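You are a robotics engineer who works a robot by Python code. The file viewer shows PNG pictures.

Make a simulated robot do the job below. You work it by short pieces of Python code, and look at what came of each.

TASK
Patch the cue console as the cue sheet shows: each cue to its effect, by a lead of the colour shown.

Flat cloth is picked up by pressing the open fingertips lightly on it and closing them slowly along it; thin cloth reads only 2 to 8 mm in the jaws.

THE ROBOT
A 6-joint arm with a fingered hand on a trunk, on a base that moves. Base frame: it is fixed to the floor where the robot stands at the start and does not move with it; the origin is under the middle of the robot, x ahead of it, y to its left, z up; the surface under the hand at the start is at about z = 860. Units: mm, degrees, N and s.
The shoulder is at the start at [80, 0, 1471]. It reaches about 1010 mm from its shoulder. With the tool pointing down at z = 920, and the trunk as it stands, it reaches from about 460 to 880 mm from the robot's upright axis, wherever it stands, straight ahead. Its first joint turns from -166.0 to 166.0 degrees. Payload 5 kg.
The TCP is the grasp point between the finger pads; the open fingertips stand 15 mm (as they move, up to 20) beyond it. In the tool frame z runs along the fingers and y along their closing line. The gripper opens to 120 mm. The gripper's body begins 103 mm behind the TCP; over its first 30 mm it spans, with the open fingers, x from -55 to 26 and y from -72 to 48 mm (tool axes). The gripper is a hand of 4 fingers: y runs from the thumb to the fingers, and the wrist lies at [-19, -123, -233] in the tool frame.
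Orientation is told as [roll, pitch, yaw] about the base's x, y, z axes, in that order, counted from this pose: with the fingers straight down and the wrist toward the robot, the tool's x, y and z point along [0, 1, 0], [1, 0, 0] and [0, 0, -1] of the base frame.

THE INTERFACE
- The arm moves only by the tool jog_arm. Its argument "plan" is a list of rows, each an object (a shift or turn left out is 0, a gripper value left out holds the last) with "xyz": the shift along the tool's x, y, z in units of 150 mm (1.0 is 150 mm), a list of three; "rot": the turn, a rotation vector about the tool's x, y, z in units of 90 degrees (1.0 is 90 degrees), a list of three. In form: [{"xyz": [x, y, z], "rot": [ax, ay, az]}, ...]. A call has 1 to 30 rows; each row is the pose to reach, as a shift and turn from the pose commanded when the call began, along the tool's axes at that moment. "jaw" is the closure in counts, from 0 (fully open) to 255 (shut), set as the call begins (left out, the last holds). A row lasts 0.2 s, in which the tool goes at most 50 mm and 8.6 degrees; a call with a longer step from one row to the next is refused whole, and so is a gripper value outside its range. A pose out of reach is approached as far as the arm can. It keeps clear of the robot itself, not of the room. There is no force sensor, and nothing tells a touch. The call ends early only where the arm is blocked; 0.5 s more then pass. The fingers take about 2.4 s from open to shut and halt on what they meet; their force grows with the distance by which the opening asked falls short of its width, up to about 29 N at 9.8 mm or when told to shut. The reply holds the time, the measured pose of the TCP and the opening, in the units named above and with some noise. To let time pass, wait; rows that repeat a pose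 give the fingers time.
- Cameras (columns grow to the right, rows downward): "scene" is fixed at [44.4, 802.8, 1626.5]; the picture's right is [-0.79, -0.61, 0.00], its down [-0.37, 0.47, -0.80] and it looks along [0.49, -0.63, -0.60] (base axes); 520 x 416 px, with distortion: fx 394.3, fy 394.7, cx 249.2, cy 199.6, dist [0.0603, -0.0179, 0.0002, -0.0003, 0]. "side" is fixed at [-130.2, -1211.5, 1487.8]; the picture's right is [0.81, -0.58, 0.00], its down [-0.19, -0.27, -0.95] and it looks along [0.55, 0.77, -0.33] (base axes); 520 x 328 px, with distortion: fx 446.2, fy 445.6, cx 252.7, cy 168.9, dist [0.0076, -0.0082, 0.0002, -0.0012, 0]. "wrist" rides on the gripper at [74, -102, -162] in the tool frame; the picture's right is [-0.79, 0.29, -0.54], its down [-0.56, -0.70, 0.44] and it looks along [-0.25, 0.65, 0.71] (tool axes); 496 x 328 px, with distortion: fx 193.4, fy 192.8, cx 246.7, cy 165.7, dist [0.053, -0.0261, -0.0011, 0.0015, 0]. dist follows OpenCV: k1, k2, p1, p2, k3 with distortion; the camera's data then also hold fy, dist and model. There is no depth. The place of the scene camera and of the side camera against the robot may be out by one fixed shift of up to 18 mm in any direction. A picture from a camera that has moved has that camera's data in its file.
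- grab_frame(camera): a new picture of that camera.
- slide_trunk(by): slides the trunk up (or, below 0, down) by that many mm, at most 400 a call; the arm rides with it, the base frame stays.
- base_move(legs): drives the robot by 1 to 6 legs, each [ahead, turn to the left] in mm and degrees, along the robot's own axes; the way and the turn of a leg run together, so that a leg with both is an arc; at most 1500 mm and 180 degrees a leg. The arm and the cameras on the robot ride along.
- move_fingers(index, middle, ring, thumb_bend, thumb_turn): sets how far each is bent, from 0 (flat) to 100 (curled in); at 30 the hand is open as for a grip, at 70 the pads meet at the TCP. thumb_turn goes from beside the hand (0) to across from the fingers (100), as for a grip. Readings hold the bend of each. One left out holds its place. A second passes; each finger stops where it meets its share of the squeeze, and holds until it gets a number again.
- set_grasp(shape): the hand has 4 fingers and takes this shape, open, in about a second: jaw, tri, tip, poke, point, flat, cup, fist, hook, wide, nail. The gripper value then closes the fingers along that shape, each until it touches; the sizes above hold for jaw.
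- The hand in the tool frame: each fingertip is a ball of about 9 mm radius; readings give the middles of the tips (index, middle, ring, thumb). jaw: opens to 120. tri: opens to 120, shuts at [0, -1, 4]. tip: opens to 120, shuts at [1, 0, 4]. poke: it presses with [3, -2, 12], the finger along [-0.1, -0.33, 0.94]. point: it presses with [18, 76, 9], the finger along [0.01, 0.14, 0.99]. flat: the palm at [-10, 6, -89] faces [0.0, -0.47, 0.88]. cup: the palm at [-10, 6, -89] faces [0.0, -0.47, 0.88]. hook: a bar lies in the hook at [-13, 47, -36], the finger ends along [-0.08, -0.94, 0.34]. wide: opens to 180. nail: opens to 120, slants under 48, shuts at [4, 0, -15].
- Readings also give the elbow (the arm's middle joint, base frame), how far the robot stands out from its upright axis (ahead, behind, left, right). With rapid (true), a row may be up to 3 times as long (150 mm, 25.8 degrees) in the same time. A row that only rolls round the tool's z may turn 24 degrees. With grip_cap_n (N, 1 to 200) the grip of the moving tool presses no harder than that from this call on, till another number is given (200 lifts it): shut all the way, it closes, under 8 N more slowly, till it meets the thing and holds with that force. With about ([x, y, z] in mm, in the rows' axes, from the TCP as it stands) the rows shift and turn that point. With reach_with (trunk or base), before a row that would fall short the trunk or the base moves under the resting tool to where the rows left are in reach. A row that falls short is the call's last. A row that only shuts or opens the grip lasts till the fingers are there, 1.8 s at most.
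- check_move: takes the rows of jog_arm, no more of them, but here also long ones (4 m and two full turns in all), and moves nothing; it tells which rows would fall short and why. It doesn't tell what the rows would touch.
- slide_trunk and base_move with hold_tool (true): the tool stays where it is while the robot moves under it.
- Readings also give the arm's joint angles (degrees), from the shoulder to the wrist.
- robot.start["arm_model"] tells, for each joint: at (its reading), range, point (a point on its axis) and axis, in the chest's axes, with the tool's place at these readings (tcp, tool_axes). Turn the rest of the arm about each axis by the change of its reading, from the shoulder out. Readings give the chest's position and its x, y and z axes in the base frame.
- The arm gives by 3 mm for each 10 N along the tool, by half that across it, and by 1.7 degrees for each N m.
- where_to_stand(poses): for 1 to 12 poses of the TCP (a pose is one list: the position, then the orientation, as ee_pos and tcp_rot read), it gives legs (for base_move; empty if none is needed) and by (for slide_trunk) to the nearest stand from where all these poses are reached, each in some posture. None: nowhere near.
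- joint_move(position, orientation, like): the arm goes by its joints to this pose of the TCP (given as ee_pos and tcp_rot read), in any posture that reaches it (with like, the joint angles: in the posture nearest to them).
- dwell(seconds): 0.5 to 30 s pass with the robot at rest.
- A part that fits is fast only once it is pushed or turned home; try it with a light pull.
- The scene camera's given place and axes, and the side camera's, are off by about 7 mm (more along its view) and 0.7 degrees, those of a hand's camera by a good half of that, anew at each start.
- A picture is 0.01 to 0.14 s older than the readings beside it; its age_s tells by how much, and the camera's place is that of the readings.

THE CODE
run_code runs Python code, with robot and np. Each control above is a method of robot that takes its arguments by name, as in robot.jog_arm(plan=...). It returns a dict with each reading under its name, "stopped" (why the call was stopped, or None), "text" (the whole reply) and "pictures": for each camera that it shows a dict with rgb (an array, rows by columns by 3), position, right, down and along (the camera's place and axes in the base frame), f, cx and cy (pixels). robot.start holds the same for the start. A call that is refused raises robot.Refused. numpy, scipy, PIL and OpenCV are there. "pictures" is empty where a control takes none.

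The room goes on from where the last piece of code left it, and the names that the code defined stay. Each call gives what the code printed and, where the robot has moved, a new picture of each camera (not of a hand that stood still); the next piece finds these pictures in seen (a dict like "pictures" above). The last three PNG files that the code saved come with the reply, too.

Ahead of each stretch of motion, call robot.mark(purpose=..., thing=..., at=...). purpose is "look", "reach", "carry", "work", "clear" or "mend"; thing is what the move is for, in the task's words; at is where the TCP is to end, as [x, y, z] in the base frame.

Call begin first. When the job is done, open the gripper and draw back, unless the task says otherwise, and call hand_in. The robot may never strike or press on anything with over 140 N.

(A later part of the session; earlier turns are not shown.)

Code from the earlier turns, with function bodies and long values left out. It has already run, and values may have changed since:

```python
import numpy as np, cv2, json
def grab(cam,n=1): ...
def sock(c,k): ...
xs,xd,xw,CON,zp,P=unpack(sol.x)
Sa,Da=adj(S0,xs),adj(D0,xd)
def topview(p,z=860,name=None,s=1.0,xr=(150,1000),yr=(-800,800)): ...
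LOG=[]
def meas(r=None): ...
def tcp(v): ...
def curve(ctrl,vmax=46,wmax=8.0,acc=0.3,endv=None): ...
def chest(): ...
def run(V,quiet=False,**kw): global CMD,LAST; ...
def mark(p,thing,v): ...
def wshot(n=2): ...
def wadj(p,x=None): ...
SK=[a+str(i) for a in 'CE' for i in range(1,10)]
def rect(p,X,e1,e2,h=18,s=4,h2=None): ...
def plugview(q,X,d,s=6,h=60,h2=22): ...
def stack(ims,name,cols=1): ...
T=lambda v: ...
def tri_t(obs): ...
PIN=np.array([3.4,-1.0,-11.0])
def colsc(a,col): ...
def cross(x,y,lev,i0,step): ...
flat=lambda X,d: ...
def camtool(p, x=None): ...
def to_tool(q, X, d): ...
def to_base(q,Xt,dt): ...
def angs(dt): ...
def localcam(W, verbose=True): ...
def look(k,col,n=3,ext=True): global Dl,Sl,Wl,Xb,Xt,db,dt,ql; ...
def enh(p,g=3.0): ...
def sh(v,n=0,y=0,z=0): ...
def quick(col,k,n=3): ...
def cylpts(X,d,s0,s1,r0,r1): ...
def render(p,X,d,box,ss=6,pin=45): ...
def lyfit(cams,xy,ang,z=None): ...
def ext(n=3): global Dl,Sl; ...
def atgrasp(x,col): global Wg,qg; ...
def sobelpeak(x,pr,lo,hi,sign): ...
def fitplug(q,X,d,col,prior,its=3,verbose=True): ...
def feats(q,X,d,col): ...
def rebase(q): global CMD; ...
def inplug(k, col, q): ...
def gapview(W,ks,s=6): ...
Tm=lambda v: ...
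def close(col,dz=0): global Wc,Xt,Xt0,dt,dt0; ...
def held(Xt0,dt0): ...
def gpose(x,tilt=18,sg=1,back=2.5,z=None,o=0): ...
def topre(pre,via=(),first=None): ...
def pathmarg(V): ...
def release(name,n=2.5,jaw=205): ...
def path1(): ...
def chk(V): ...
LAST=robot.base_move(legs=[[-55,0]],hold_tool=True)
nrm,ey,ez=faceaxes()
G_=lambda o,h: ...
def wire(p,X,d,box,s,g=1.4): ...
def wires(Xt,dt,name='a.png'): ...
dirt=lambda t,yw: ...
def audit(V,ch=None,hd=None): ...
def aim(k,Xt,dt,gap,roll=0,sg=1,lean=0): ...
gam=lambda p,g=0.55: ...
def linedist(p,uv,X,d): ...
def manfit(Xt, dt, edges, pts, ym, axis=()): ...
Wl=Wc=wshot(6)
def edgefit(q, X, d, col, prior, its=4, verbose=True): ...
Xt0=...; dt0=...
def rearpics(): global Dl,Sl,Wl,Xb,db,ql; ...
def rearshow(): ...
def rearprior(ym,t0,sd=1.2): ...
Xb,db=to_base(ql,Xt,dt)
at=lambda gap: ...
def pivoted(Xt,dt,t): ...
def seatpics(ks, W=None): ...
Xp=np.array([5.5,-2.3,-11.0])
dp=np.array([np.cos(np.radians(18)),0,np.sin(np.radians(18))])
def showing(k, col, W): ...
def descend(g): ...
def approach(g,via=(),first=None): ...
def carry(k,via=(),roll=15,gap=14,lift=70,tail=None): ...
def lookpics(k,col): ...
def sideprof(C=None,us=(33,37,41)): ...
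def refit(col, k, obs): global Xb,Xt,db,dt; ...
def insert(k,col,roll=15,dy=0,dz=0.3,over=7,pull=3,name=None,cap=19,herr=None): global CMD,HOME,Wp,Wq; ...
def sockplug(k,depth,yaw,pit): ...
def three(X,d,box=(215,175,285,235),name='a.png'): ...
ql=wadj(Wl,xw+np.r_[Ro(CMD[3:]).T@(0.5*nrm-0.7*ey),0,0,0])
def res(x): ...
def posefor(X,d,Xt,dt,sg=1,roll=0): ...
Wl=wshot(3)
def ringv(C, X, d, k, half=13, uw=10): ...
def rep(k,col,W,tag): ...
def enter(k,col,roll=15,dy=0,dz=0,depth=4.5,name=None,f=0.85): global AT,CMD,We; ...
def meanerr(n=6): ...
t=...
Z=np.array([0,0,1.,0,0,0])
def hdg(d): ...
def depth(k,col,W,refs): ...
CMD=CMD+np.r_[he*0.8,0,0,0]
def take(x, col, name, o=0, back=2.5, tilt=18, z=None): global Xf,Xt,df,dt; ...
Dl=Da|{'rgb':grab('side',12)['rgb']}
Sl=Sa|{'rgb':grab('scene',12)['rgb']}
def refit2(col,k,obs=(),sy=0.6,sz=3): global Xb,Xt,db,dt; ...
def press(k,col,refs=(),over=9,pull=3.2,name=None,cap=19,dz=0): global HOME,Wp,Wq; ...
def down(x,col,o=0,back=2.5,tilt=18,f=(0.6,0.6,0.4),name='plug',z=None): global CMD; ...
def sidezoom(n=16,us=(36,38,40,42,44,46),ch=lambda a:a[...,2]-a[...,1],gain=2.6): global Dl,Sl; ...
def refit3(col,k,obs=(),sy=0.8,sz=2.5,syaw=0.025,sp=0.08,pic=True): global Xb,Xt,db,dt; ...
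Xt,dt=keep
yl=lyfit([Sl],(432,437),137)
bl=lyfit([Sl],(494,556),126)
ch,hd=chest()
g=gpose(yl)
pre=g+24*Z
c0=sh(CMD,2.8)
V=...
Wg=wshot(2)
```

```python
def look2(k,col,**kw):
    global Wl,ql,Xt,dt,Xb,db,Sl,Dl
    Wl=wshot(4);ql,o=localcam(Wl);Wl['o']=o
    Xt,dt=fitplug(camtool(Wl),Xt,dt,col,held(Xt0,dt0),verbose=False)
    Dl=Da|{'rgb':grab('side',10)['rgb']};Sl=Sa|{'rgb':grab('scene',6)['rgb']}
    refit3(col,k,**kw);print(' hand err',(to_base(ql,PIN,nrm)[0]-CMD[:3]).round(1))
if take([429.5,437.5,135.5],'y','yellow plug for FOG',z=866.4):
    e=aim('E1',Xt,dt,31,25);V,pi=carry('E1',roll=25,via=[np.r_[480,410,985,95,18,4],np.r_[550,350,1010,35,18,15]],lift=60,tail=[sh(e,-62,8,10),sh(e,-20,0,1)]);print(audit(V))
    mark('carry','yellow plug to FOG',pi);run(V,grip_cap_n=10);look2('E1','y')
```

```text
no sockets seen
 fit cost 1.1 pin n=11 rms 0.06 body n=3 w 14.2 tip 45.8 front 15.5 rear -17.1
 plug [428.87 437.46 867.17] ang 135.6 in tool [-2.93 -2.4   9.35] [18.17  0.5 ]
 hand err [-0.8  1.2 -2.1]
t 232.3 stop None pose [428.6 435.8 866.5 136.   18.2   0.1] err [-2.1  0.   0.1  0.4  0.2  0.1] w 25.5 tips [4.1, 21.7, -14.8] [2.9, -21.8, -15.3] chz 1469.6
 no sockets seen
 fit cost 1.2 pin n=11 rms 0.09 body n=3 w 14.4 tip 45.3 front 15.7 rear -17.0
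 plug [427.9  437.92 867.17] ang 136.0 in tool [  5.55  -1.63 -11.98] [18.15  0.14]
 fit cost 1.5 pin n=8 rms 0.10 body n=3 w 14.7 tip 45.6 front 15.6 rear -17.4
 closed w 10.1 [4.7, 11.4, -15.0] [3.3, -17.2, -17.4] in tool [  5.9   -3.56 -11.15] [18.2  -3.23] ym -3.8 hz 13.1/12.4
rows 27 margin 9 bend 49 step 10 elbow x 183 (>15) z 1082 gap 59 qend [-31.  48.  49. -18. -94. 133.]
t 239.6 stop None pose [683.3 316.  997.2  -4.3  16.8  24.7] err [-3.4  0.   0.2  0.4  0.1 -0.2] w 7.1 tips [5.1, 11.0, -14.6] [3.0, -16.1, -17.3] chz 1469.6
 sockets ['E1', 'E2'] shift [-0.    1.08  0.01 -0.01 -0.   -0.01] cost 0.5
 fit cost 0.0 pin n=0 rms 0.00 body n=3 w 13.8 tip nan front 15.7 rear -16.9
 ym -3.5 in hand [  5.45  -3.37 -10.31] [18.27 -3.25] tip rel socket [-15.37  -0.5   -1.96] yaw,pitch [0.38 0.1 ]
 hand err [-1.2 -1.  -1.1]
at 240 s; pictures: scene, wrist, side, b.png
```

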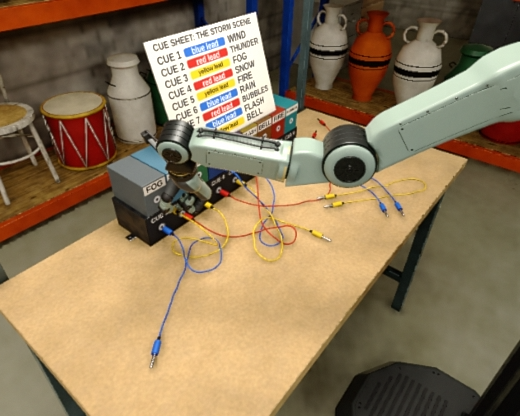

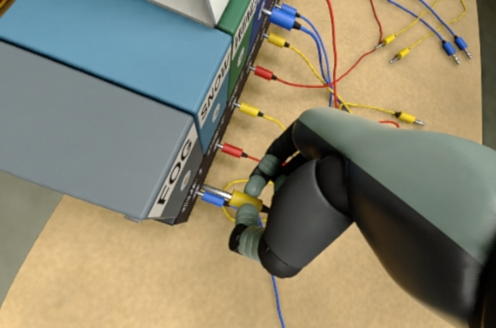

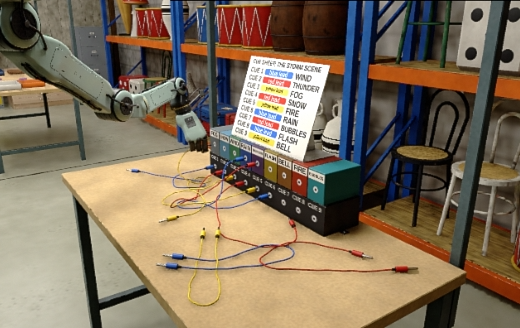

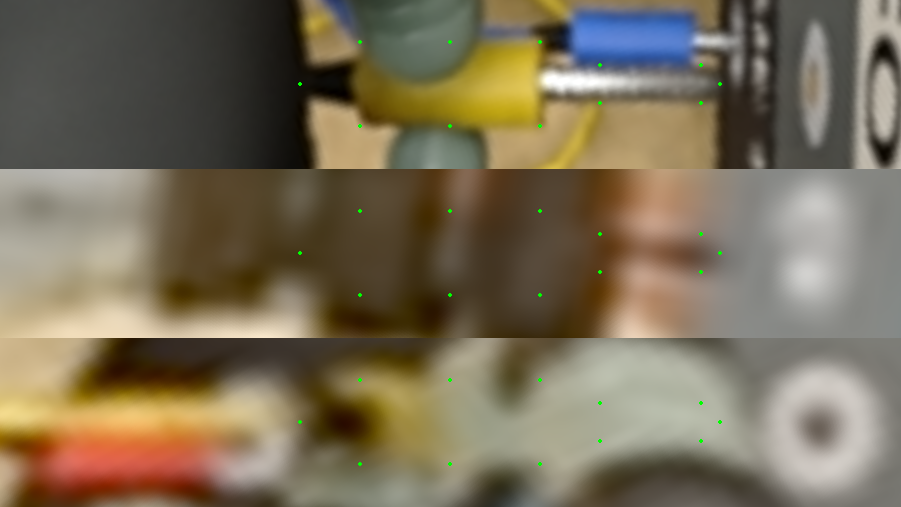

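```python
q=camtool(Wl);e2=np.cross(Xt-q['position'],dt);e2/=np.linalg.norm(e2);a,_=rect(q,Xt,dt,e2,56,10,14);Vv=np.arange(-140,141)/10
for u in (18,20,28,31,34,37,40):
    i=int((u+56)*10);p=a[:,i-10:i+10].mean(1);c=p[:,0]-p[:,2]
    print(u,'edge+ (chroma) %.2f'%sobelpeak(Vv,c,1,6,1)[0],'edge- %.2f'%(sobelpeak(Vv,c,-6,-1,-1 if u<21 else 1)[0]),'bright %.2f'%Vv[90:190][p.mean(1)[90:190].argmax()])
print(feats(q,Xt,dt,'y')['body'])
F=feats(camtool(Wc),Xt0,dt0,'y');a0,_=rect(camtool(Wc),Xt0,dt0,F['e2'],56,10,14)
for u in (20,28,34,40):
    i=int((u+56)*10);p=a0[:,i-10:i+10].mean(1);c=p[:,0]-p[:,2];print(u,'ref edge+ %.2f edge- %.2f'%(sobelpeak(Vv,c,1,6,1)[0],sobelpeak(Vv,c,-6,-1,-1)[0]))
sidezoom(us=(30,33,36,39,42,44,60,61),ch=lambda a:a[...,0]-a[...,2])
plugview(enh(ql,1.2),Xb,db,s=9,h=75,h2=16).save('b.png')
```

```text
18 edge+ (chroma) 2.20 edge- -2.60 bright -0.60
20 edge+ (chroma) 2.40 edge- -1.40 bright -0.60
28 edge+ (chroma) 2.50 edge- -3.40 bright -0.40
31 edge+ (chroma) 2.60 edge- -3.40 bright -0.40
34 edge+ (chroma) 2.60 edge- -3.50 bright -0.50
37 edge+ (chroma) 2.60 edge- -3.40 bright -0.50
40 edge+ (chroma) 2.60 edge- -3.60 bright -0.50
[[13.2  0.  13.8]
 [11.2 -0.1 13.8]
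 [ 9.2  0.  13.6]]
20 ref edge+ 2.80 edge- -1.60
28 ref edge+ 2.60 edge- -1.60
34 ref edge+ 2.80 edge- -1.80
40 ref edge+ 2.80 edge- -1.90
 v     [-10  -9  -8  -7  -6  -5  -4  -3  -2  -1   0   1   2   3   4   5   6   7   8   9  10]
30 L   [ 62  65  70  80  86  89  80  69  56  50  55  68  86  99 106 101  96  97 105 118 132]
   chr [80 81 80 78 75 71 66 63 60 58 58 58 61 64 68 72 75 78 80 81 80]
33 L   [ 97  99 103 112 119 121 114  96  77  63  63  77  94 113 121 117 107  98  99 101 107]
   chr [91 91 89 86 82 78 73 68 64 62 61 63 65 69 73 78 81 84 86 87 86]
36 L   [103 102 103 106 111 113 107  92  72  55  47  55  73  92 104 108 102  94  90  89  89]
   chr [90 90 87 84 79 74 68 63 59 57 55 56 58 61 64 69 72 74 76 77 76]
39 L   [94 94 93 93 96 96 91 79 61 45 36 38 52 71 88 97 98 94 90 88 85]
   chr [73 72 70 66 62 57 53 49 45 43 42 42 44 46 49 52 54 55 55 55 54]
42 L   [90 91 90 88 87 85 81 73 62 50 42 42 50 65 80 91 96 95 93 91 90]
   chr [51 50 48 44 40 36 33 30 27 25 24 25 26 27 29 30 33 33 34 34 33]
44 L   [88 89 89 88 86 85 83 78 70 62 56 54 60 71 82 91 95 96 94 92 91]
   chr [34 33 32 29 27 25 22 20 18 17 16 16 17 17 19 19 20 20 20 20 19]
60 L   [151 164 168 165 156 146 140 137 136 139 147 159 170 179 179 171 157 145 129 117 108]
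   chr [4 5 5 6 6 6 7 7 6 6 6 6 6 5 5 5 4 4 4 3 3]
Traceback (most recent call last):
  File "code139", line 9, in <module>
    sidezoom(us=(30,33,36,39,42,44,60,61),ch=lambda a:a[...,0]-a[...,2])
    ~~~~~~~~^^^^^^^^^^^^^^^^^^^^^^^^^^^^^^^^^^^^^^^^^^^^^^^^^^^^^^^^^^^^
  File "code131", line 6, in sidezoom
    for u in us: print(u,'L  ',a[:,60+u].mean(1).round().astype(int));print('   chr',ch(a[:,60+u]).round().astype(int))
                               ~^^^^^^^^
IndexError: index 121 is out of bounds for axis 1 with size 121
at 240 s; pictures: none, as the robot has not moved
```

```python
enter('E1','y',roll=25,dy=-0.35,dz=-0.1,name='yellow plug into FOG')
```

```text
rows 1 margin 27 bend 29 step 0 elbow x 400 (>15) z 1289 gap 19 qend [-29.  58.  29. -18. -84. 134.]
t 241.1 stop None pose [705.3 315.1 997.9  -4.3  16.9  24.7] err [-0.   0.1  0.1  0.4  0.1 -0.2] w 7.1 tips [5.1, 11.0, -14.6] [3.0, -16.1, -17.3] chz 1469.6
  entered slip -0.2 side [0.5 0.2 0.1] pin [-0.1] showing 21.9 (hc 22) abs 9.0 load [-2.8 -1.  -0.5] w 7.1
at 241 s; pictures: scene, wrist, side, a.png
```

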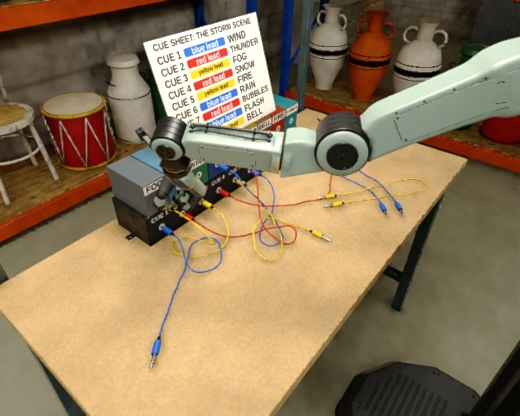

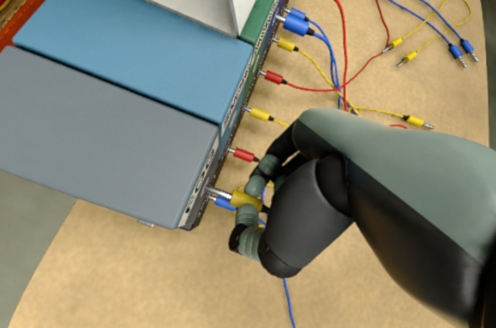

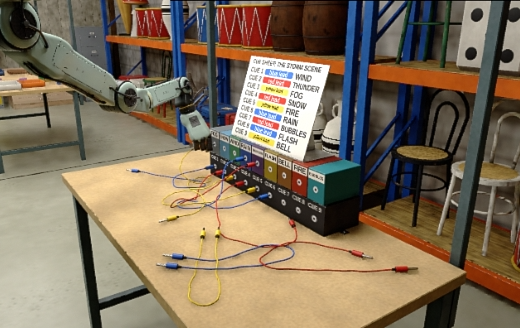

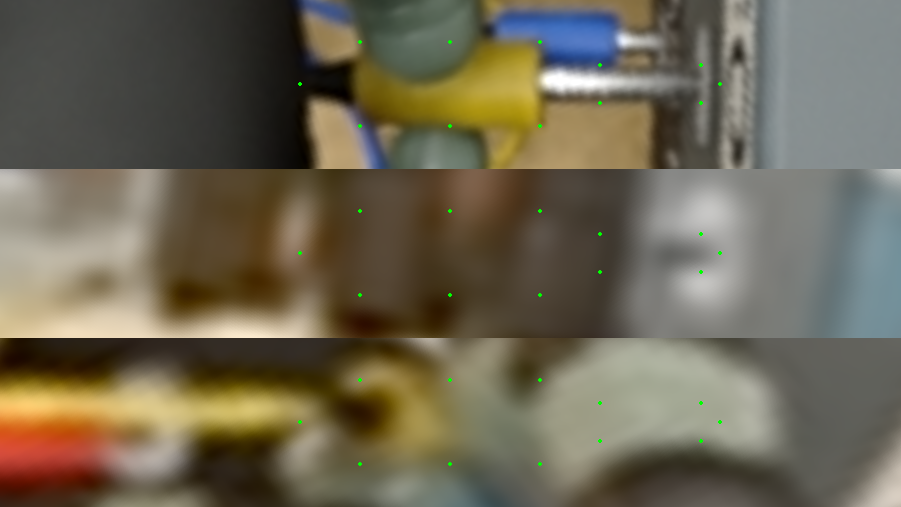

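```python
press('E1','y',[('C2','r'),('E4','b'),('C3','y')],name='yellow plug in FOG',over=10,pull=2.6)
```

```text
t 243.2 stop None pose [725.2 315.3 998.   -4.4  16.9  24.6] err [-3.1  0.8  0.2  0.3  0.1 -0.3] w 6.6 tips [5.1, 10.9, -14.5] [3.5, -15.1, -16.8] chz 1470.4
  pressed slip -1.4 side [0.4 0.3 0.4] pin  showing 6.5 (hc 0) abs 7.5 load [-4.3  1.1  1. ] w 6.6
  pin showing E1 7.5 | latched [('C2', 11.6), ('E4', 13.2), ('C3', 11.3)]
t 244.1 stop None pose [719.1 313.7 999.8  -4.3  17.   24.9] err [ 3.4 -1.2  2.   0.4  0.2 -0. ] w 4.7 tips [5.1, 10.9, -14.5] [4.3, -16.0, -16.2] chz 1471.0
  pulled slip 2.9 side [-1.  -1.2 -1. ] pin [-1.3] showing 8.5 (hc 6) abs 8.9 load [2.7 0.3 2.5] w 4.7
  pin showing E1 8.9 | latched [('C2', 12.3), ('E4', 14.2), ('C3', 11.9)]
at 244 s; pictures: scene, wrist, side, a.png
```

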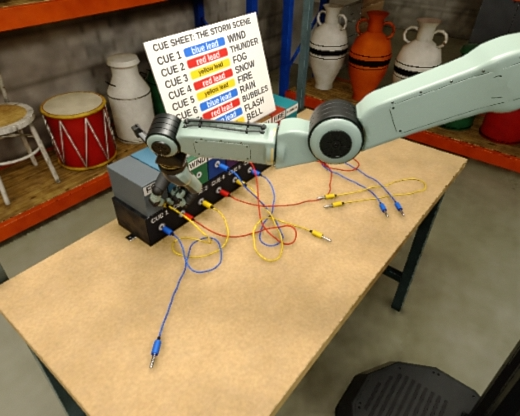

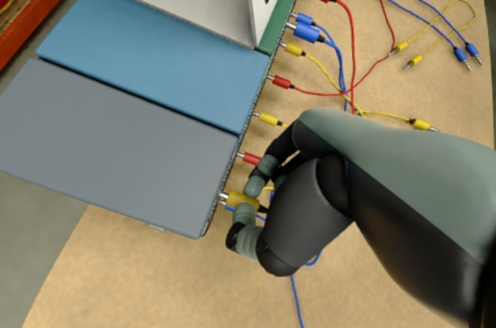

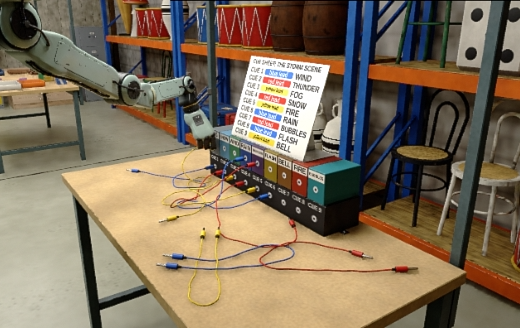

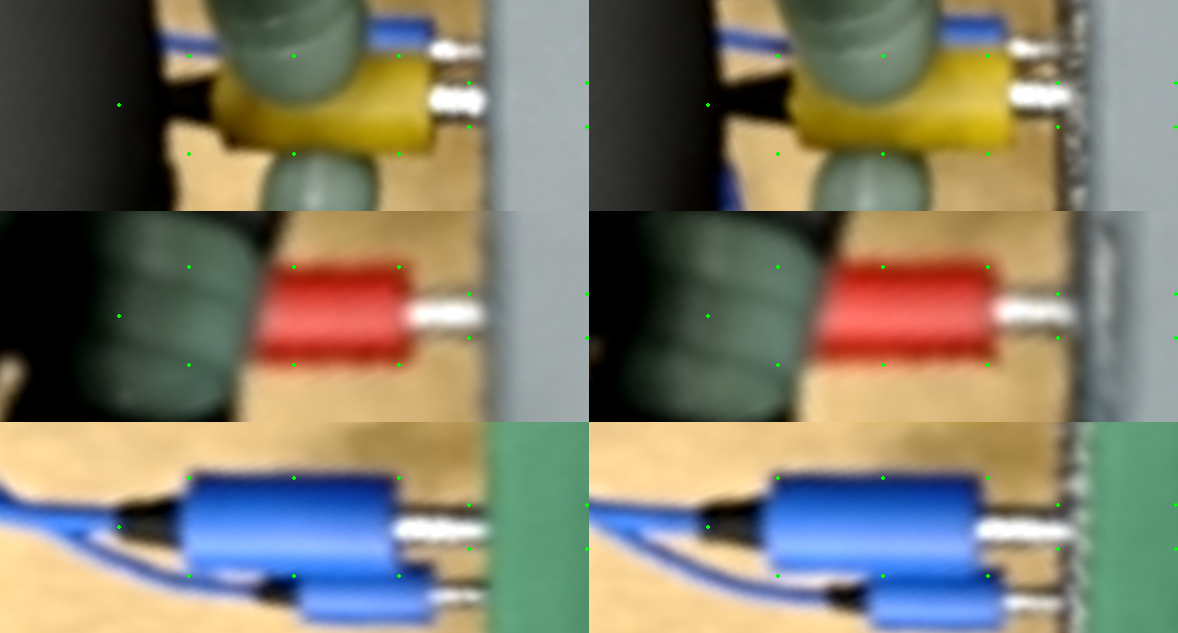

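```python
for i,(c,r) in enumerate(LOG):
    if c[0]>695 and 'fingertips' in r:
        e=np.array(r['ee_pos'])-tcp(c)
        k=min(SK,key=lambda k:np.linalg.norm(sock(CON,k)[1:]-c[1:3]))
        print(i,k,'cmd n %.1f'%((c[:3]-sock(CON,k))@nrm),'tilt %.0f'%c[4],'err',e.round(1),'w',r['gripper_width'],np.round(r['fingertips'][0],1),np.round(r['fingertips'][3],1),r['stopped'])
print(LAST['text'])
```

```text
9 C2 cmd n -38.0 tilt 19 err [ 0.4  0.3 -0.4] w 6.5 [  4.7  10.6 -14.1] [  2.4 -16.6 -17. ] None
10 C2 cmd n -14.5 tilt 19 err [-3.5  1.1  1. ] w 7.2 [  4.6   9.9 -14.1] [  1.6 -16.3 -17.5] None
11 C2 cmd n -26.5 tilt 19 err [ 3.1 -0.7  2.5] w 5.6 [  5.1   9.8 -14.5] [  4.9 -18.9 -15.7] None
12 C2 cmd n -32.5 tilt 19 err [ 0.6 -2.2  0.4] w 24.8 [  4.1  20.9 -15.6] [  3.2 -23.2 -15.8] None
13 C2 cmd n -24.5 tilt 19 err [-5.4 -1.7 -1.7] w 6.2 [  5.    9.2 -15.1] [  2.  -17.3 -17.3] None
14 C2 cmd n -31.0 tilt 19 err [ 1.  -2.  -1.6] w 13.7 [  5.8  12.5 -14.6] [  2.4 -19.7 -17.2] None
18 C3 cmd n -24.1 tilt 18 err [-3.3  0.8  2.1] w 5.8 [  5.7  10.8 -13.7] [  4.  -16.4 -16.1] None
19 C3 cmd n -31.1 tilt 18 err [0.8 0.7 2.3] w 5.4 [  5.7  10.8 -13.7] [  4.2 -16.1 -16.4] None
20 C3 cmd n -21.1 tilt 18 err [-4.6  1.8  0.2] w 5.1 [  5.2  10.7 -13.7] [  1.  -15.7 -16. ] None
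21 C3 cmd n -31.6 tilt 18 err [2.3 0.9 1.6] w 4.9 [  4.3   9.6 -14.3] [  3.8 -15.5 -15.9] None
22 C3 cmd n -29.6 tilt 18 err [0.5 1.4 0. ] w 12.2 [  4.4  14.  -13.5] [  3.9 -20.  -16.2] None
27 C1 cmd n -22.2 tilt 17 err [-3.8  1.9  0.4] w 5.4 [  7.4  11.5 -14.6] [  0.8 -14.8 -16. ] None
28 C1 cmd n -31.7 tilt 17 err [2.7 0.5 1.4] w 5.2 [  5.1  10.4 -13.9] [  2.9 -16.2 -16.7] None
29 C1 cmd n -29.2 tilt 17 err [0.7 5.3 2.7] w 22.8 [  4.8  18.9 -15.1] [  2.4 -23.  -17.2] None
35 C5 cmd n -41.1 tilt -20 err [ 2.   1.7 -2.3] w 1.6 [  6.    6.8 -15.1] [  2.9 -11.3 -17.6] None
39 C5 cmd n -43.4 tilt -19 err [ 1.5 -1.7  1.5] w 7.1 [  4.9  12.4 -13.9] [  2.4 -15.8 -16.4] None
40 C5 cmd n -30.8 tilt -37 err [-0.2 -2.9  0.9] w 7.1 [  4.9  12.4 -13.9] [  4.8 -15.3 -16.4] None
41 C5 cmd n -20.7 tilt -41 err [-1.5 -2.6  4.1] w 6.1 [ 14.6  10.4 -13.6] [  4.8 -15.3 -16.4] None
42 C5 cmd n -18.7 tilt -41 err [ 0.2 -1.2 -1. ] w 4.8 [  5.9  10.5 -13.6] [  6.4 -15.7 -15.9] None
43 C5 cmd n -26.7 tilt -41 err [ 1.7 -2.   1. ] w 4.8 [  5.3  10.7 -13.3] [  4.5 -14.5 -17.2] None
44 C5 cmd n -28.7 tilt -41 err [ 1.5 -3.4  0.4] w 25.7 [  4.   22.  -13.9] [  2.8 -22.4 -16.9] None
45 C5 cmd n -32.0 tilt 18 err [-0.4 -1.2  1. ] w 25.8 [  4.   22.  -13.9] [  2.8 -22.4 -16.9] None
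46 C5 cmd n -31.0 tilt 18 err [-0.  -1.6 -0.8] w 25.8 [  4.   22.  -13.9] [  2.8 -22.4 -16.9] None
47 C5 cmd n -22.0 tilt 18 err [-3.9 -3.1  1.3] w 5.6 [  7.5   9.7 -13.9] [  2.  -16.2 -17.4] None
48 C5 cmd n -31.0 tilt 18 err [ 0.8 -2.3  3. ] w 5.3 [  4.8  10.4 -13.4] [  4.9 -16.4 -16.4] None
49 C5 cmd n -33.5 tilt 18 err [ 4.  -1.6  1.7] w 6.1 [  6.1  10.  -14.2] [  5.9 -16.5 -16.8] None
50 C5 cmd n -29.5 tilt 18 err [-0.5 -1.   1.2] w 9.6 [  5.8  11.1 -14.4] [  6.  -19.  -16.9] None
54 C4 cmd n -23.4 tilt 18 err [0.  1.1 1.4] w 0.0 [  6.3   6.9 -14.8] [  3.7 -11.5 -16.6] None
61 C4 cmd n -42.8 tilt 17 err [ 0.4 -0.9  0.6] w 6.2 [  4.6  11.  -13.9] [  3.5 -15.8 -16.4] None
62 C4 cmd n -22.8 tilt 17 err [-5.1  0.1 -2. ] w 5.4 [ 10.1   9.6 -14.1] [  3.5 -15.8 -16.4] None
63 C4 cmd n -32.8 tilt 17 err [1.7 1.2 0.2] w 5.3 [  6.2  10.  -13.9] [  6.3 -16.9 -17.3] None
64 C4 cmd n -34.8 tilt 17 err [ 3.3 -0.4  0.5] w 4.8 [  6.2  10.  -13.9] [  6.3 -16.9 -17.3] None
65 C4 cmd n -30.3 tilt 17 err [-1.2  0.6 -0.6] w 4.9 [  6.2  10.  -13.9] [  5.1 -17.3 -16.1] None
66 C4 cmd n -20.8 tilt 17 err [-5.8 -0.  -1.7] w 4.9 [  6.2  10.  -13.9] [  3.5 -16.4 -16.2] None
67 C4 cmd n -32.6 tilt 17 err [4.  0.9 1.2] w 4.8 [  4.8  10.2 -13.6] [  4.6 -16.7 -16.5] None
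68 C4 cmd n -29.6 tilt 17 err [-0.2  0.4 -1.8] w 12.7 [  5.4  14.3 -14. ] [  5.5 -20.7 -15.5] None
78 E4 cmd n -42.9 tilt 18 err [-0.5 -1.4  0.6] w 9.1 [  5.9  11.5 -15.4] [  2.8 -15.7 -17.3] None
79 E4 cmd n -20.9 tilt 18 err [-8.7  1.   1.4] w 8.1 [  8.5  12.3 -14.7] [  1.4 -13.5 -17.1] None
80 E4 cmd n -32.7 tilt 18 err [0.7 0.2 1.6] w 7.5 [  6.2  11.3 -14.4] [  3.8 -15.9 -16.4] None
81 E4 cmd n -34.2 tilt 18 err [ 2.2 -0.3  0.5] w 7.6 [  4.9  10.8 -15.3] [  4.8 -15.9 -17.8] None
82 E4 cmd n -31.2 tilt 18 err [-0.4  1.   1.3] w 11.7 [  4.9  13.7 -15.1] [  4.1 -17.9 -15.5] None
91 C6 cmd n -43.8 tilt 17 err [-0.7  1.5 -0.1] w 6.4 [  4.8  12.1 -14.5] [  2.5 -14.6 -16.7] None
92 C6 cmd n -36.3 tilt 17 err [-1.2  0.7  1.3] w 6.4 [  4.8  12.1 -14.5] [  2.5 -14.6 -16.7] None
93 C6 cmd n -21.8 tilt 17 err [-4.1  0.7  1.2] w 5.5 [  5.5  10.5 -13.6] [  2.3 -16.6 -16.3] None
94 C6 cmd n -19.3 tilt 17 err [-6.3  0.7  0.8] w 5.7 [  5.5  10.5 -13.6] [  1.3 -15.  -16.2] None
95 C6 cmd n -30.7 tilt 17 err [2.4 2.6 0.5] w 5.5 [  5.5  10.5 -13.6] [  5.2 -14.4 -16.6] None
96 C6 cmd n -28.2 tilt 17 err [-0.2  1.3 -1. ] w 8.5 [  4.8  13.2 -13.3] [  4.4 -17.  -16.2] None
101 E5 cmd n -44.8 tilt 11 err [ 0.9 -0.  -1.5] w 7.9 [  5.6  10.5 -14.1] [  2.2 -17.2 -17.3] None
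102 E5 cmd n -37.3 tilt 11 err [-0.9  0.2 -2. ] w 7.9 [  5.6  10.5 -14.1] [  2.2 -17.2 -17.3] None
103 E5 cmd n -22.8 tilt 11 err [-6.6 -0.1  0.2] w 5.7 [ 10.8  10.3 -14.5] [  0.6 -15.4 -17.4] None
104 E5 cmd n -35.0 tilt 11 err [2.8 0.6 1.5] w 5.5 [  6.7  10.6 -14.2] [  5.3 -16.  -16.1] None
105 E5 cmd n -32.2 tilt 11 err [ 0.8  0.9 -0.8] w 25.4 [  6.1  19.5 -14.9] [  3.7 -23.9 -15.7] None
110 E1 cmd n -42.8 tilt 17 err [-0.   0.   0.1] w 7.1 [  5.1  11.  -14.6] [  3.  -16.1 -17.3] None
111 E1 cmd n -35.3 tilt 17 err [-2.1 -0.7  0.6] w 7.1 [  5.1  11.  -14.6] [  3.  -16.1 -17.3] None
112 E1 cmd n -19.8 tilt 17 err [-3.1  0.7  0.2] w 6.6 [  5.1  10.9 -14.5] [  3.5 -15.1 -16.8] None
113 E1 cmd n -32.4 tilt 17 err [ 3.5 -1.2  2. ] w 4.7 [  5.1  10.9 -14.5] [  4.3 -16.  -16.2] None
clock: 244.1
ee_pos: [719.4, 317.6, 988.9]
tcp_rot: [17.0, 24.9, -94.3]
gripper_width: 4.7
shape: nail
bend: [75.0, 100.0, 100.0, 48.0, 100.0]
fingertips: [[5.1, 10.9, -14.5], [-10.8, -2.8, -68.9], [-33.1, -5.2, -77.8], [4.3, -16.0, -16.2]]
joint angles: [-29.6, 55.9, 0.0, 34.5, -18.6, -86.5, 133.2]
elbow: [337.5, 177.7, 1273.9]
joints allow a turn about the tool's z of: [10.0, -200.0]
trunk travel left (down, up): [-750.0, 90.0]
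robot x, y, heading: [-54.3, -0.1, 0.1]
stands out: [811.0, 296.0, 407.0, 338.0]
chest position: [-52.6, -0.5, 1471.0]
chest axes: [[1.0, -0.0005, -0.0011], [0.0005, 1.0, -0.0002], [0.0011, 0.0002, 1.0]]
at 244 s; pictures: none, as the robot has not moved
```

```python
refs=[('C2','r'),('E4','b'),('C3','y')]
def inplug2(k,col,q,guess):
    F=feats(q,sock(CON,k)-(15.7+guess)*nrm,nrm,col);return 15.7+guess-F['front']
ims=[]
mark('work','press home the yellow plug in FOG',AT(-23))
for gp in (-22.5,-26,-28.5):
    r=run([sh(AT(gp),0,0,-1)],grip_cap_n=19);W=wshot(3);rep('E1','y',W,str(gp));q=wadj(W)
    print('   E1 %.1f'%inplug2('E1','y',q,7),[round(float(inplug(a,c,q)[0]),1) for a,c in refs]);ims+=gapview(W,['E1','E4'],7)
    if r['gripper_width']<4: break
stack(ims,'a.png',2)
```

```text
t 244.7 stop None pose [721.3 315.1 998.5  -4.2  16.6  24.6] err [-2.   0.5  1.7  0.5 -0.2 -0.3] w 5.6 tips [5.1, 10.9, -14.5] [3.5, -15.8, -16.1] chz 1470.8
  -22.5 slip 1.2 side [-0.4 -0.5 -0.4] pin [-0.4] showing 8.6 (hc 4) abs 9.5 load [-3.8  0.3  2.1] w 5.6
   E1 9.5 [12.9, 14.7, 12.3]
t 245.3 stop None pose [724.  314.7 999.8  -4.3  16.7  24.6] err [-2.8  0.1  3.   0.4 -0.1 -0.3] w 5.6 tips [5.1, 10.9, -14.5] [2.8, -16.4, -15.8] chz 1470.8
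  -26 slip -0.1 side [-0.5 -0.5 -0.5] pin  showing 6.6 (hc 1) abs 6.7 load [-3.3 -0.7  2.4] w 5.6
   E1 6.7 [11.2, 12.8, 10.7]
t 245.7 stop None pose [724.6 315.1 998.9  -4.3  16.7  24.6] err [-4.7  0.6  2.1  0.4 -0.1 -0.3] w 5.7 tips [5.1, 10.9, -14.5] [3.3, -15.3, -16.1] chz 1470.8
  -28.5 slip -0.5 side [-0.5 -0.4 -0.4] pin  showing 5.4 (hc -0) abs 6.2 load [-4.9 -0.3  1.1] w 5.7
   E1 6.2 [11.5, 12.8, 11.0]
at 246 s; pictures: scene, wrist, side, a.png
```

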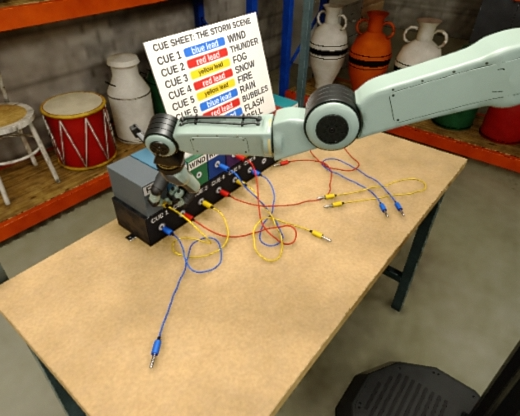

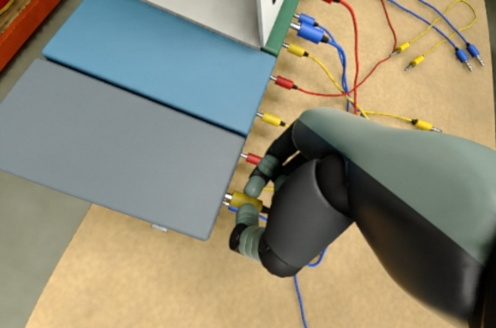

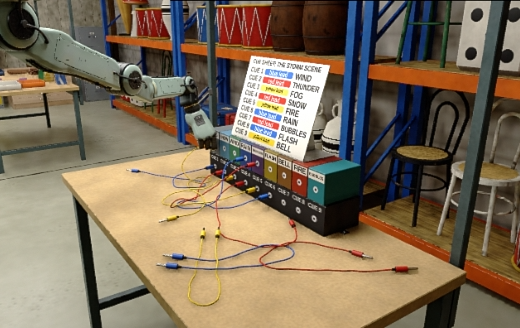

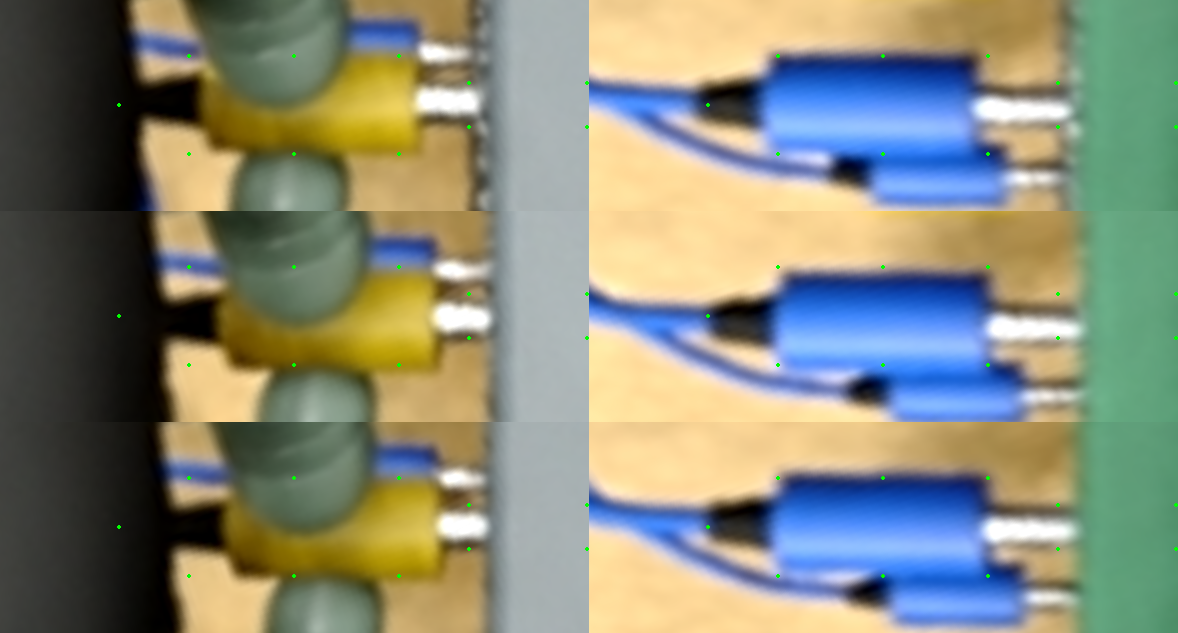

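```python
def probe(k,col,gp,dz,guess,dy=0,cap=None,refs=refs):
    kw={'grip_cap_n':cap} if cap else {}
    r=run([sh(AT(gp),0,dy,dz)],quiet=True,**kw);W=wshot(3);q=wadj(W);F=feats(camtool(W),Xt,dt,col)
    R=[inplug(a,c,q)[0] for a,c in refs];s=inplug2(k,col,q,guess);e=meas()[:3]-CMD[:3];l=to_base(q,PIN,nrm)[0]-CMD[:3]
    print('gp %.1f showing %.1f refs'%(gp,s),np.round(R,1),'slip %.1f'%(F['front']-15.7),'side',F['body'][:,1].mean().round(1),'err',e.round(1),'cam',l.round(1),'w',r['gripper_width']);return W,s
mark('mend','yellow plug in FOG, drawn back to seat it anew',AT(-12));ims=[];s=6.5
for gp in (-23.5,-20.5,-18,-15.5):
    W,s=probe('E1','y',gp,1.2,s+0.5);ims+=gapview(W,['E1','E4'],7)
    if LAST['gripper_width']<4: break
stack(ims,'a.png',2)
```

```text
gp -23.5 showing 5.2 refs [11.1 12.5 10.9] slip 0.2 side -0.8 err [ 0.9 -1.   1.2] cam [ 0.5 -0.1  1.8] w 5.0
gp -20.5 showing 6.1 refs [11.5 13.2 11.2] slip 0.9 side -1.1 err [ 2.6 -0.6  1.3] cam [ 1.9 -0.2  2.3] w 4.4
gp -18.0 showing 6.0 refs [12.  13.9 11.7] slip 1.9 side -0.8 err [4.2 0.9 3. ] cam [3.5 0.1 1.4] w 4.2
gp -15.5 showing 6.8 refs [11.2 13.5 10.6] slip 1.9 side -0.8 err [6.2 0.4 0.4] cam [ 5.2 -0.1  1.3] w 4.1
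at 248 s; pictures: scene, wrist, side, a.png
```

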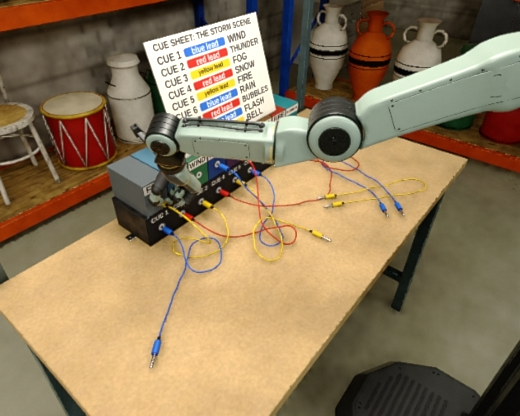

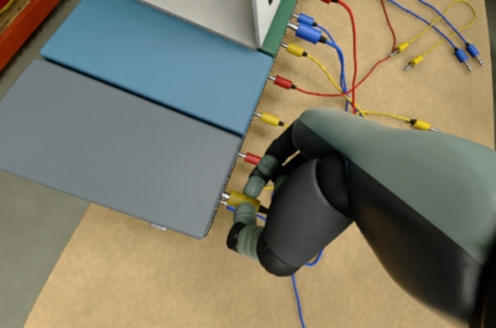

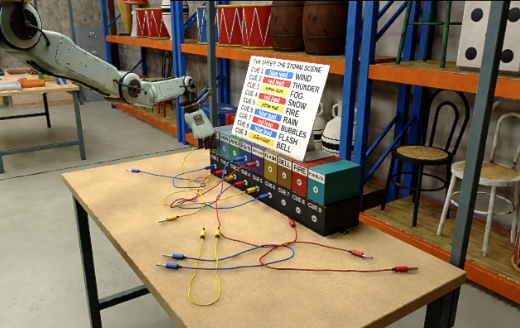

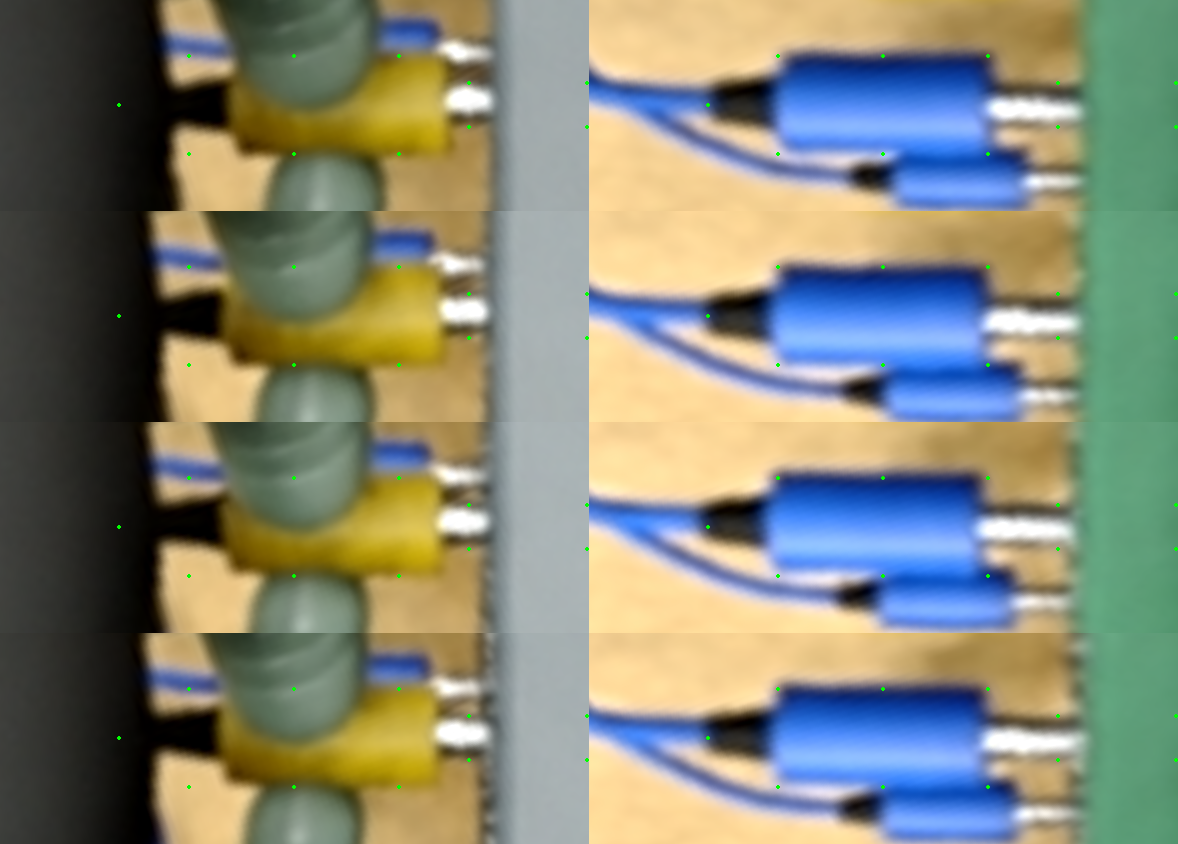

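```python
def relC(W,k,col,kc,cc,guess):
    # depth of an upper plug against the lower plug on nearly the same line of sight
    q=wadj(W);return inplug2(k,col,q,guess)
mark('work','press home the yellow plug in FOG',AT(-24));ims=[]
run([sh(AT(-20),0,0,0.8)],quiet=True)
for gp in (-24,-28,-31):
    W,s=probe('E1','y',gp,0.7,6);ims+=gapview(W,['E1','E4'],7);print('  hc %.1f'%((sock(CON,'E1')-wadj(W)['position'])@nrm))
    if LAST['gripper_width']<3.5: break
stack(ims,'a.png',2)
```

```text
gp -24.0 showing 6.9 refs [11.7 13.2 11.2] slip 0.9 side -0.6 err [-2.9  0.6  2.7] cam [-2.4 -0.   1. ] w 4.8
  hc 1.6
gp -28.0 showing 5.6 refs [11.1 12.5 10.9] slip 0.0 side -0.6 err [-3.9  0.3  0.6] cam [-4.1  0.8  1.2] w 4.5
  hc -0.6
gp -31.0 showing 2.8 refs [11.6 13.4 11.5] slip -0.3 side -0.6 err [-3.7 -0.9  0.9] cam [-4.1  0.3  0.7] w 4.5
  hc -3.4
at 250 s; pictures: scene, wrist, side, a.png
```

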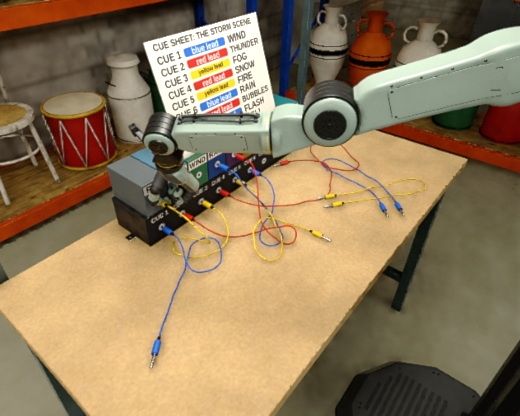

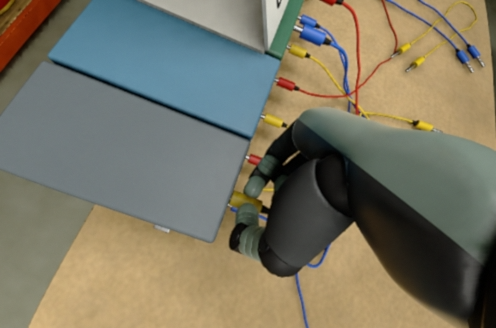

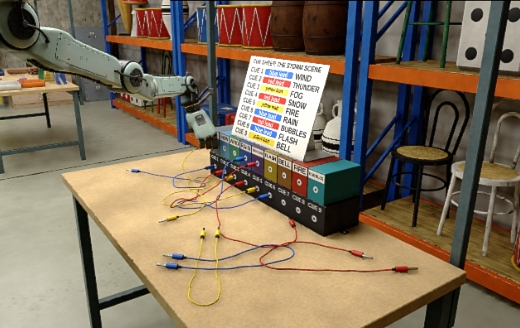

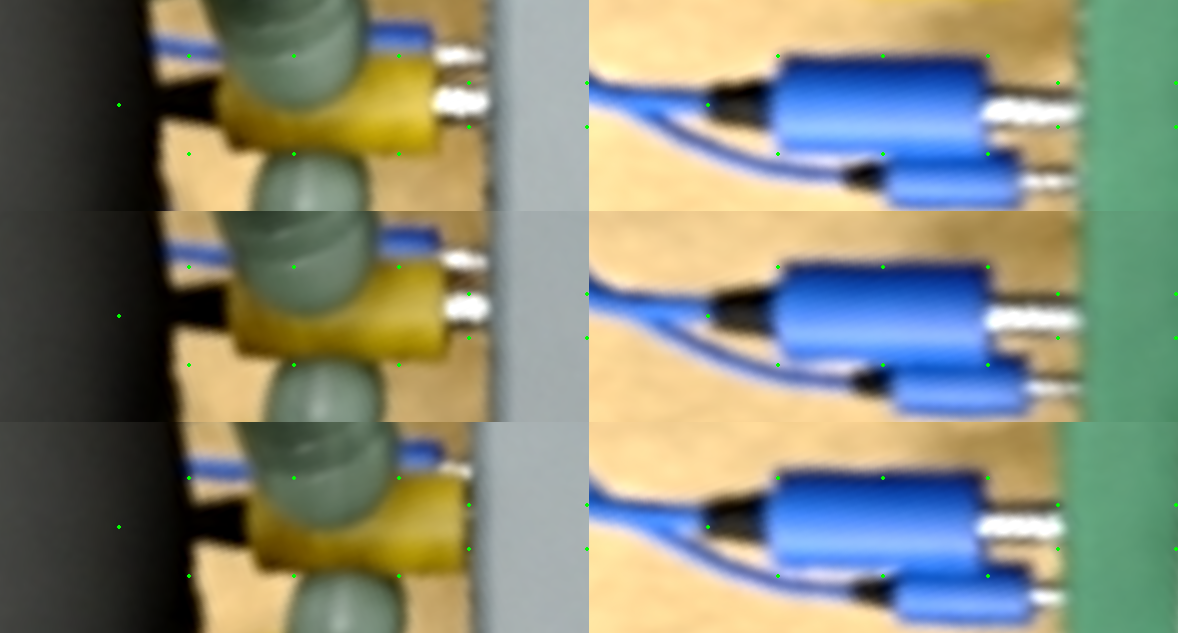

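```python
print(audit([AT(-33),AT(-36.5)]))
mark('work','press home the yellow plug in FOG',AT(-30));ims=[]
for gp in (-33.5,-36):
    W,s=probe('E1','y',gp,0.7,2);ims+=gapview(W,['E1','E4'],7);print('  hc %.1f'%((sock(CON,'E1')-wadj(W)['position'])@nrm),LAST['stopped'])
stack(ims,'a.png',2)
```

```text
OUT OF REACH at rows [0, 1]
gp -33.5 showing 3.2 refs [10.9 13.4 11.1] slip -3.6 side -0.5 err [-3.4  1.2  2.2] cam [-3.6 -1.3  1.2] w 4.7
  hc -6.7 None
gp -36.0 showing 3.1 refs [10.7 13.2 10.9] slip -4.1 side -0.4 err [-5.8  1.3  2.4] cam [-5.9 -1.2  1.4] w 4.5
  hc -6.8 None
at 251 s; pictures: scene, wrist, side, a.png
```

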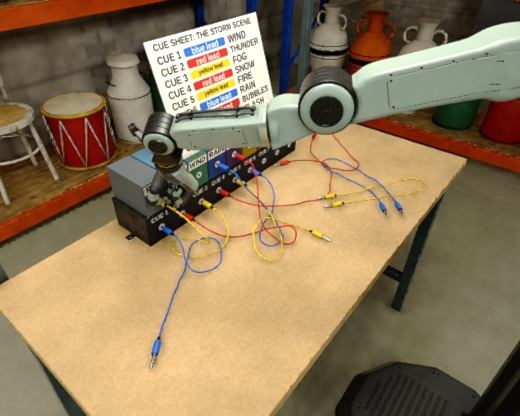

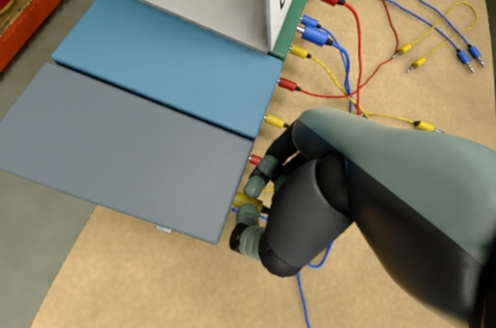

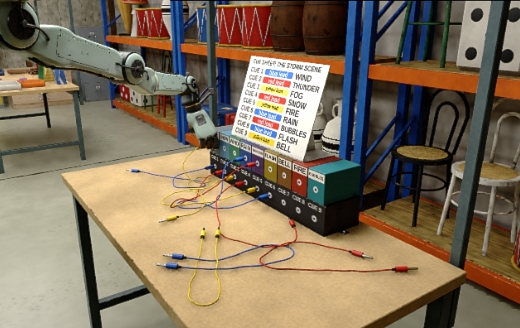

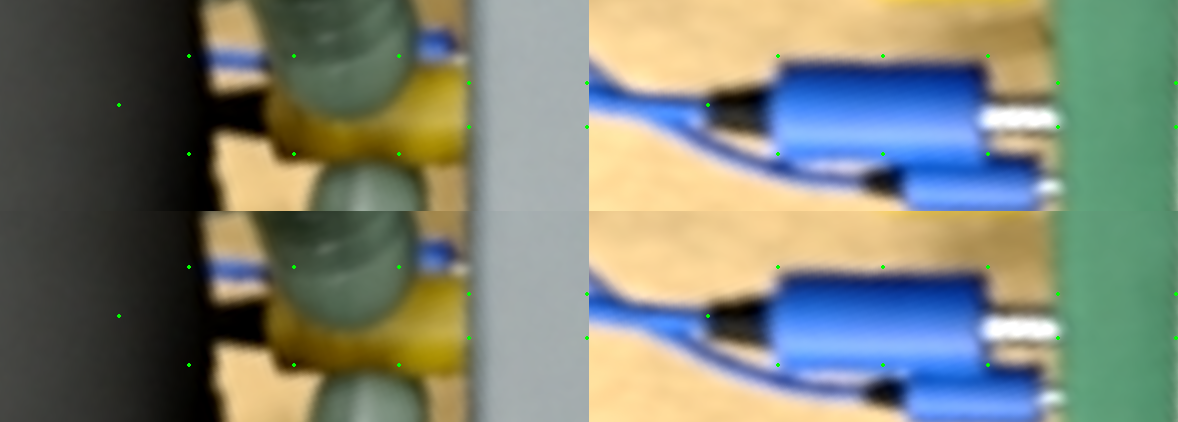

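```python
def rearpos(k,col,W,guess):
    q=wadj(W);X=sock(CON,k)-(15.7+guess)*nrm;e2=np.cross(X-q['position'],nrm);e2/=np.linalg.norm(e2);a,_=rect(q,X,nrm,e2,30,10,6)
    U=np.arange(-300,301)/10;pr=colsc(a,col)[40:81].mean(0);return guess-(sobelpeak(U,pr,-24,-8,1)[0]+16.8)
def wig(gp0,gp1,a=1.3,n=6,dz=0.7,dy=0):
    return [sh(AT(gp0+(gp1-gp0)*(i+1)/n),0,dy+a*0.8*np.cos(2*np.pi*i/(n-1)*1.0)*(i<n-1),dz+a*np.sin(2*np.pi*i/(n-1))*(i<n-1)) for i in range(n)]
print('rear says',rearpos('E1','y',W,0))
mark('work','light pull on the yellow plug in FOG',AT(-25.5))
run([sh(AT(-30),0,0,0.7),sh(AT(-27),0,0,0.7)]+wig(-26,-25),quiet=True)
W,s=probe('E1','y',-25,0.7,1);print('rear says',rearpos('E1','y',W,1),'hc %.1f'%((sock(CON,'E1')-wadj(W)['position'])@nrm));stack(gapview(W,['E1','E4'],9),'a.png')
```

```text
rear says 0.09999999999999787
gp -25.0 showing 1.9 refs [11.2 12.9 11.1] slip -0.9 side -0.7 err [ 3.1  0.  -0.2] cam [3.3 0.6 1.1] w 4.5
rear says 0.3999999999999986 hc -4.6
at 253 s; pictures: scene, wrist, side, a.png
```

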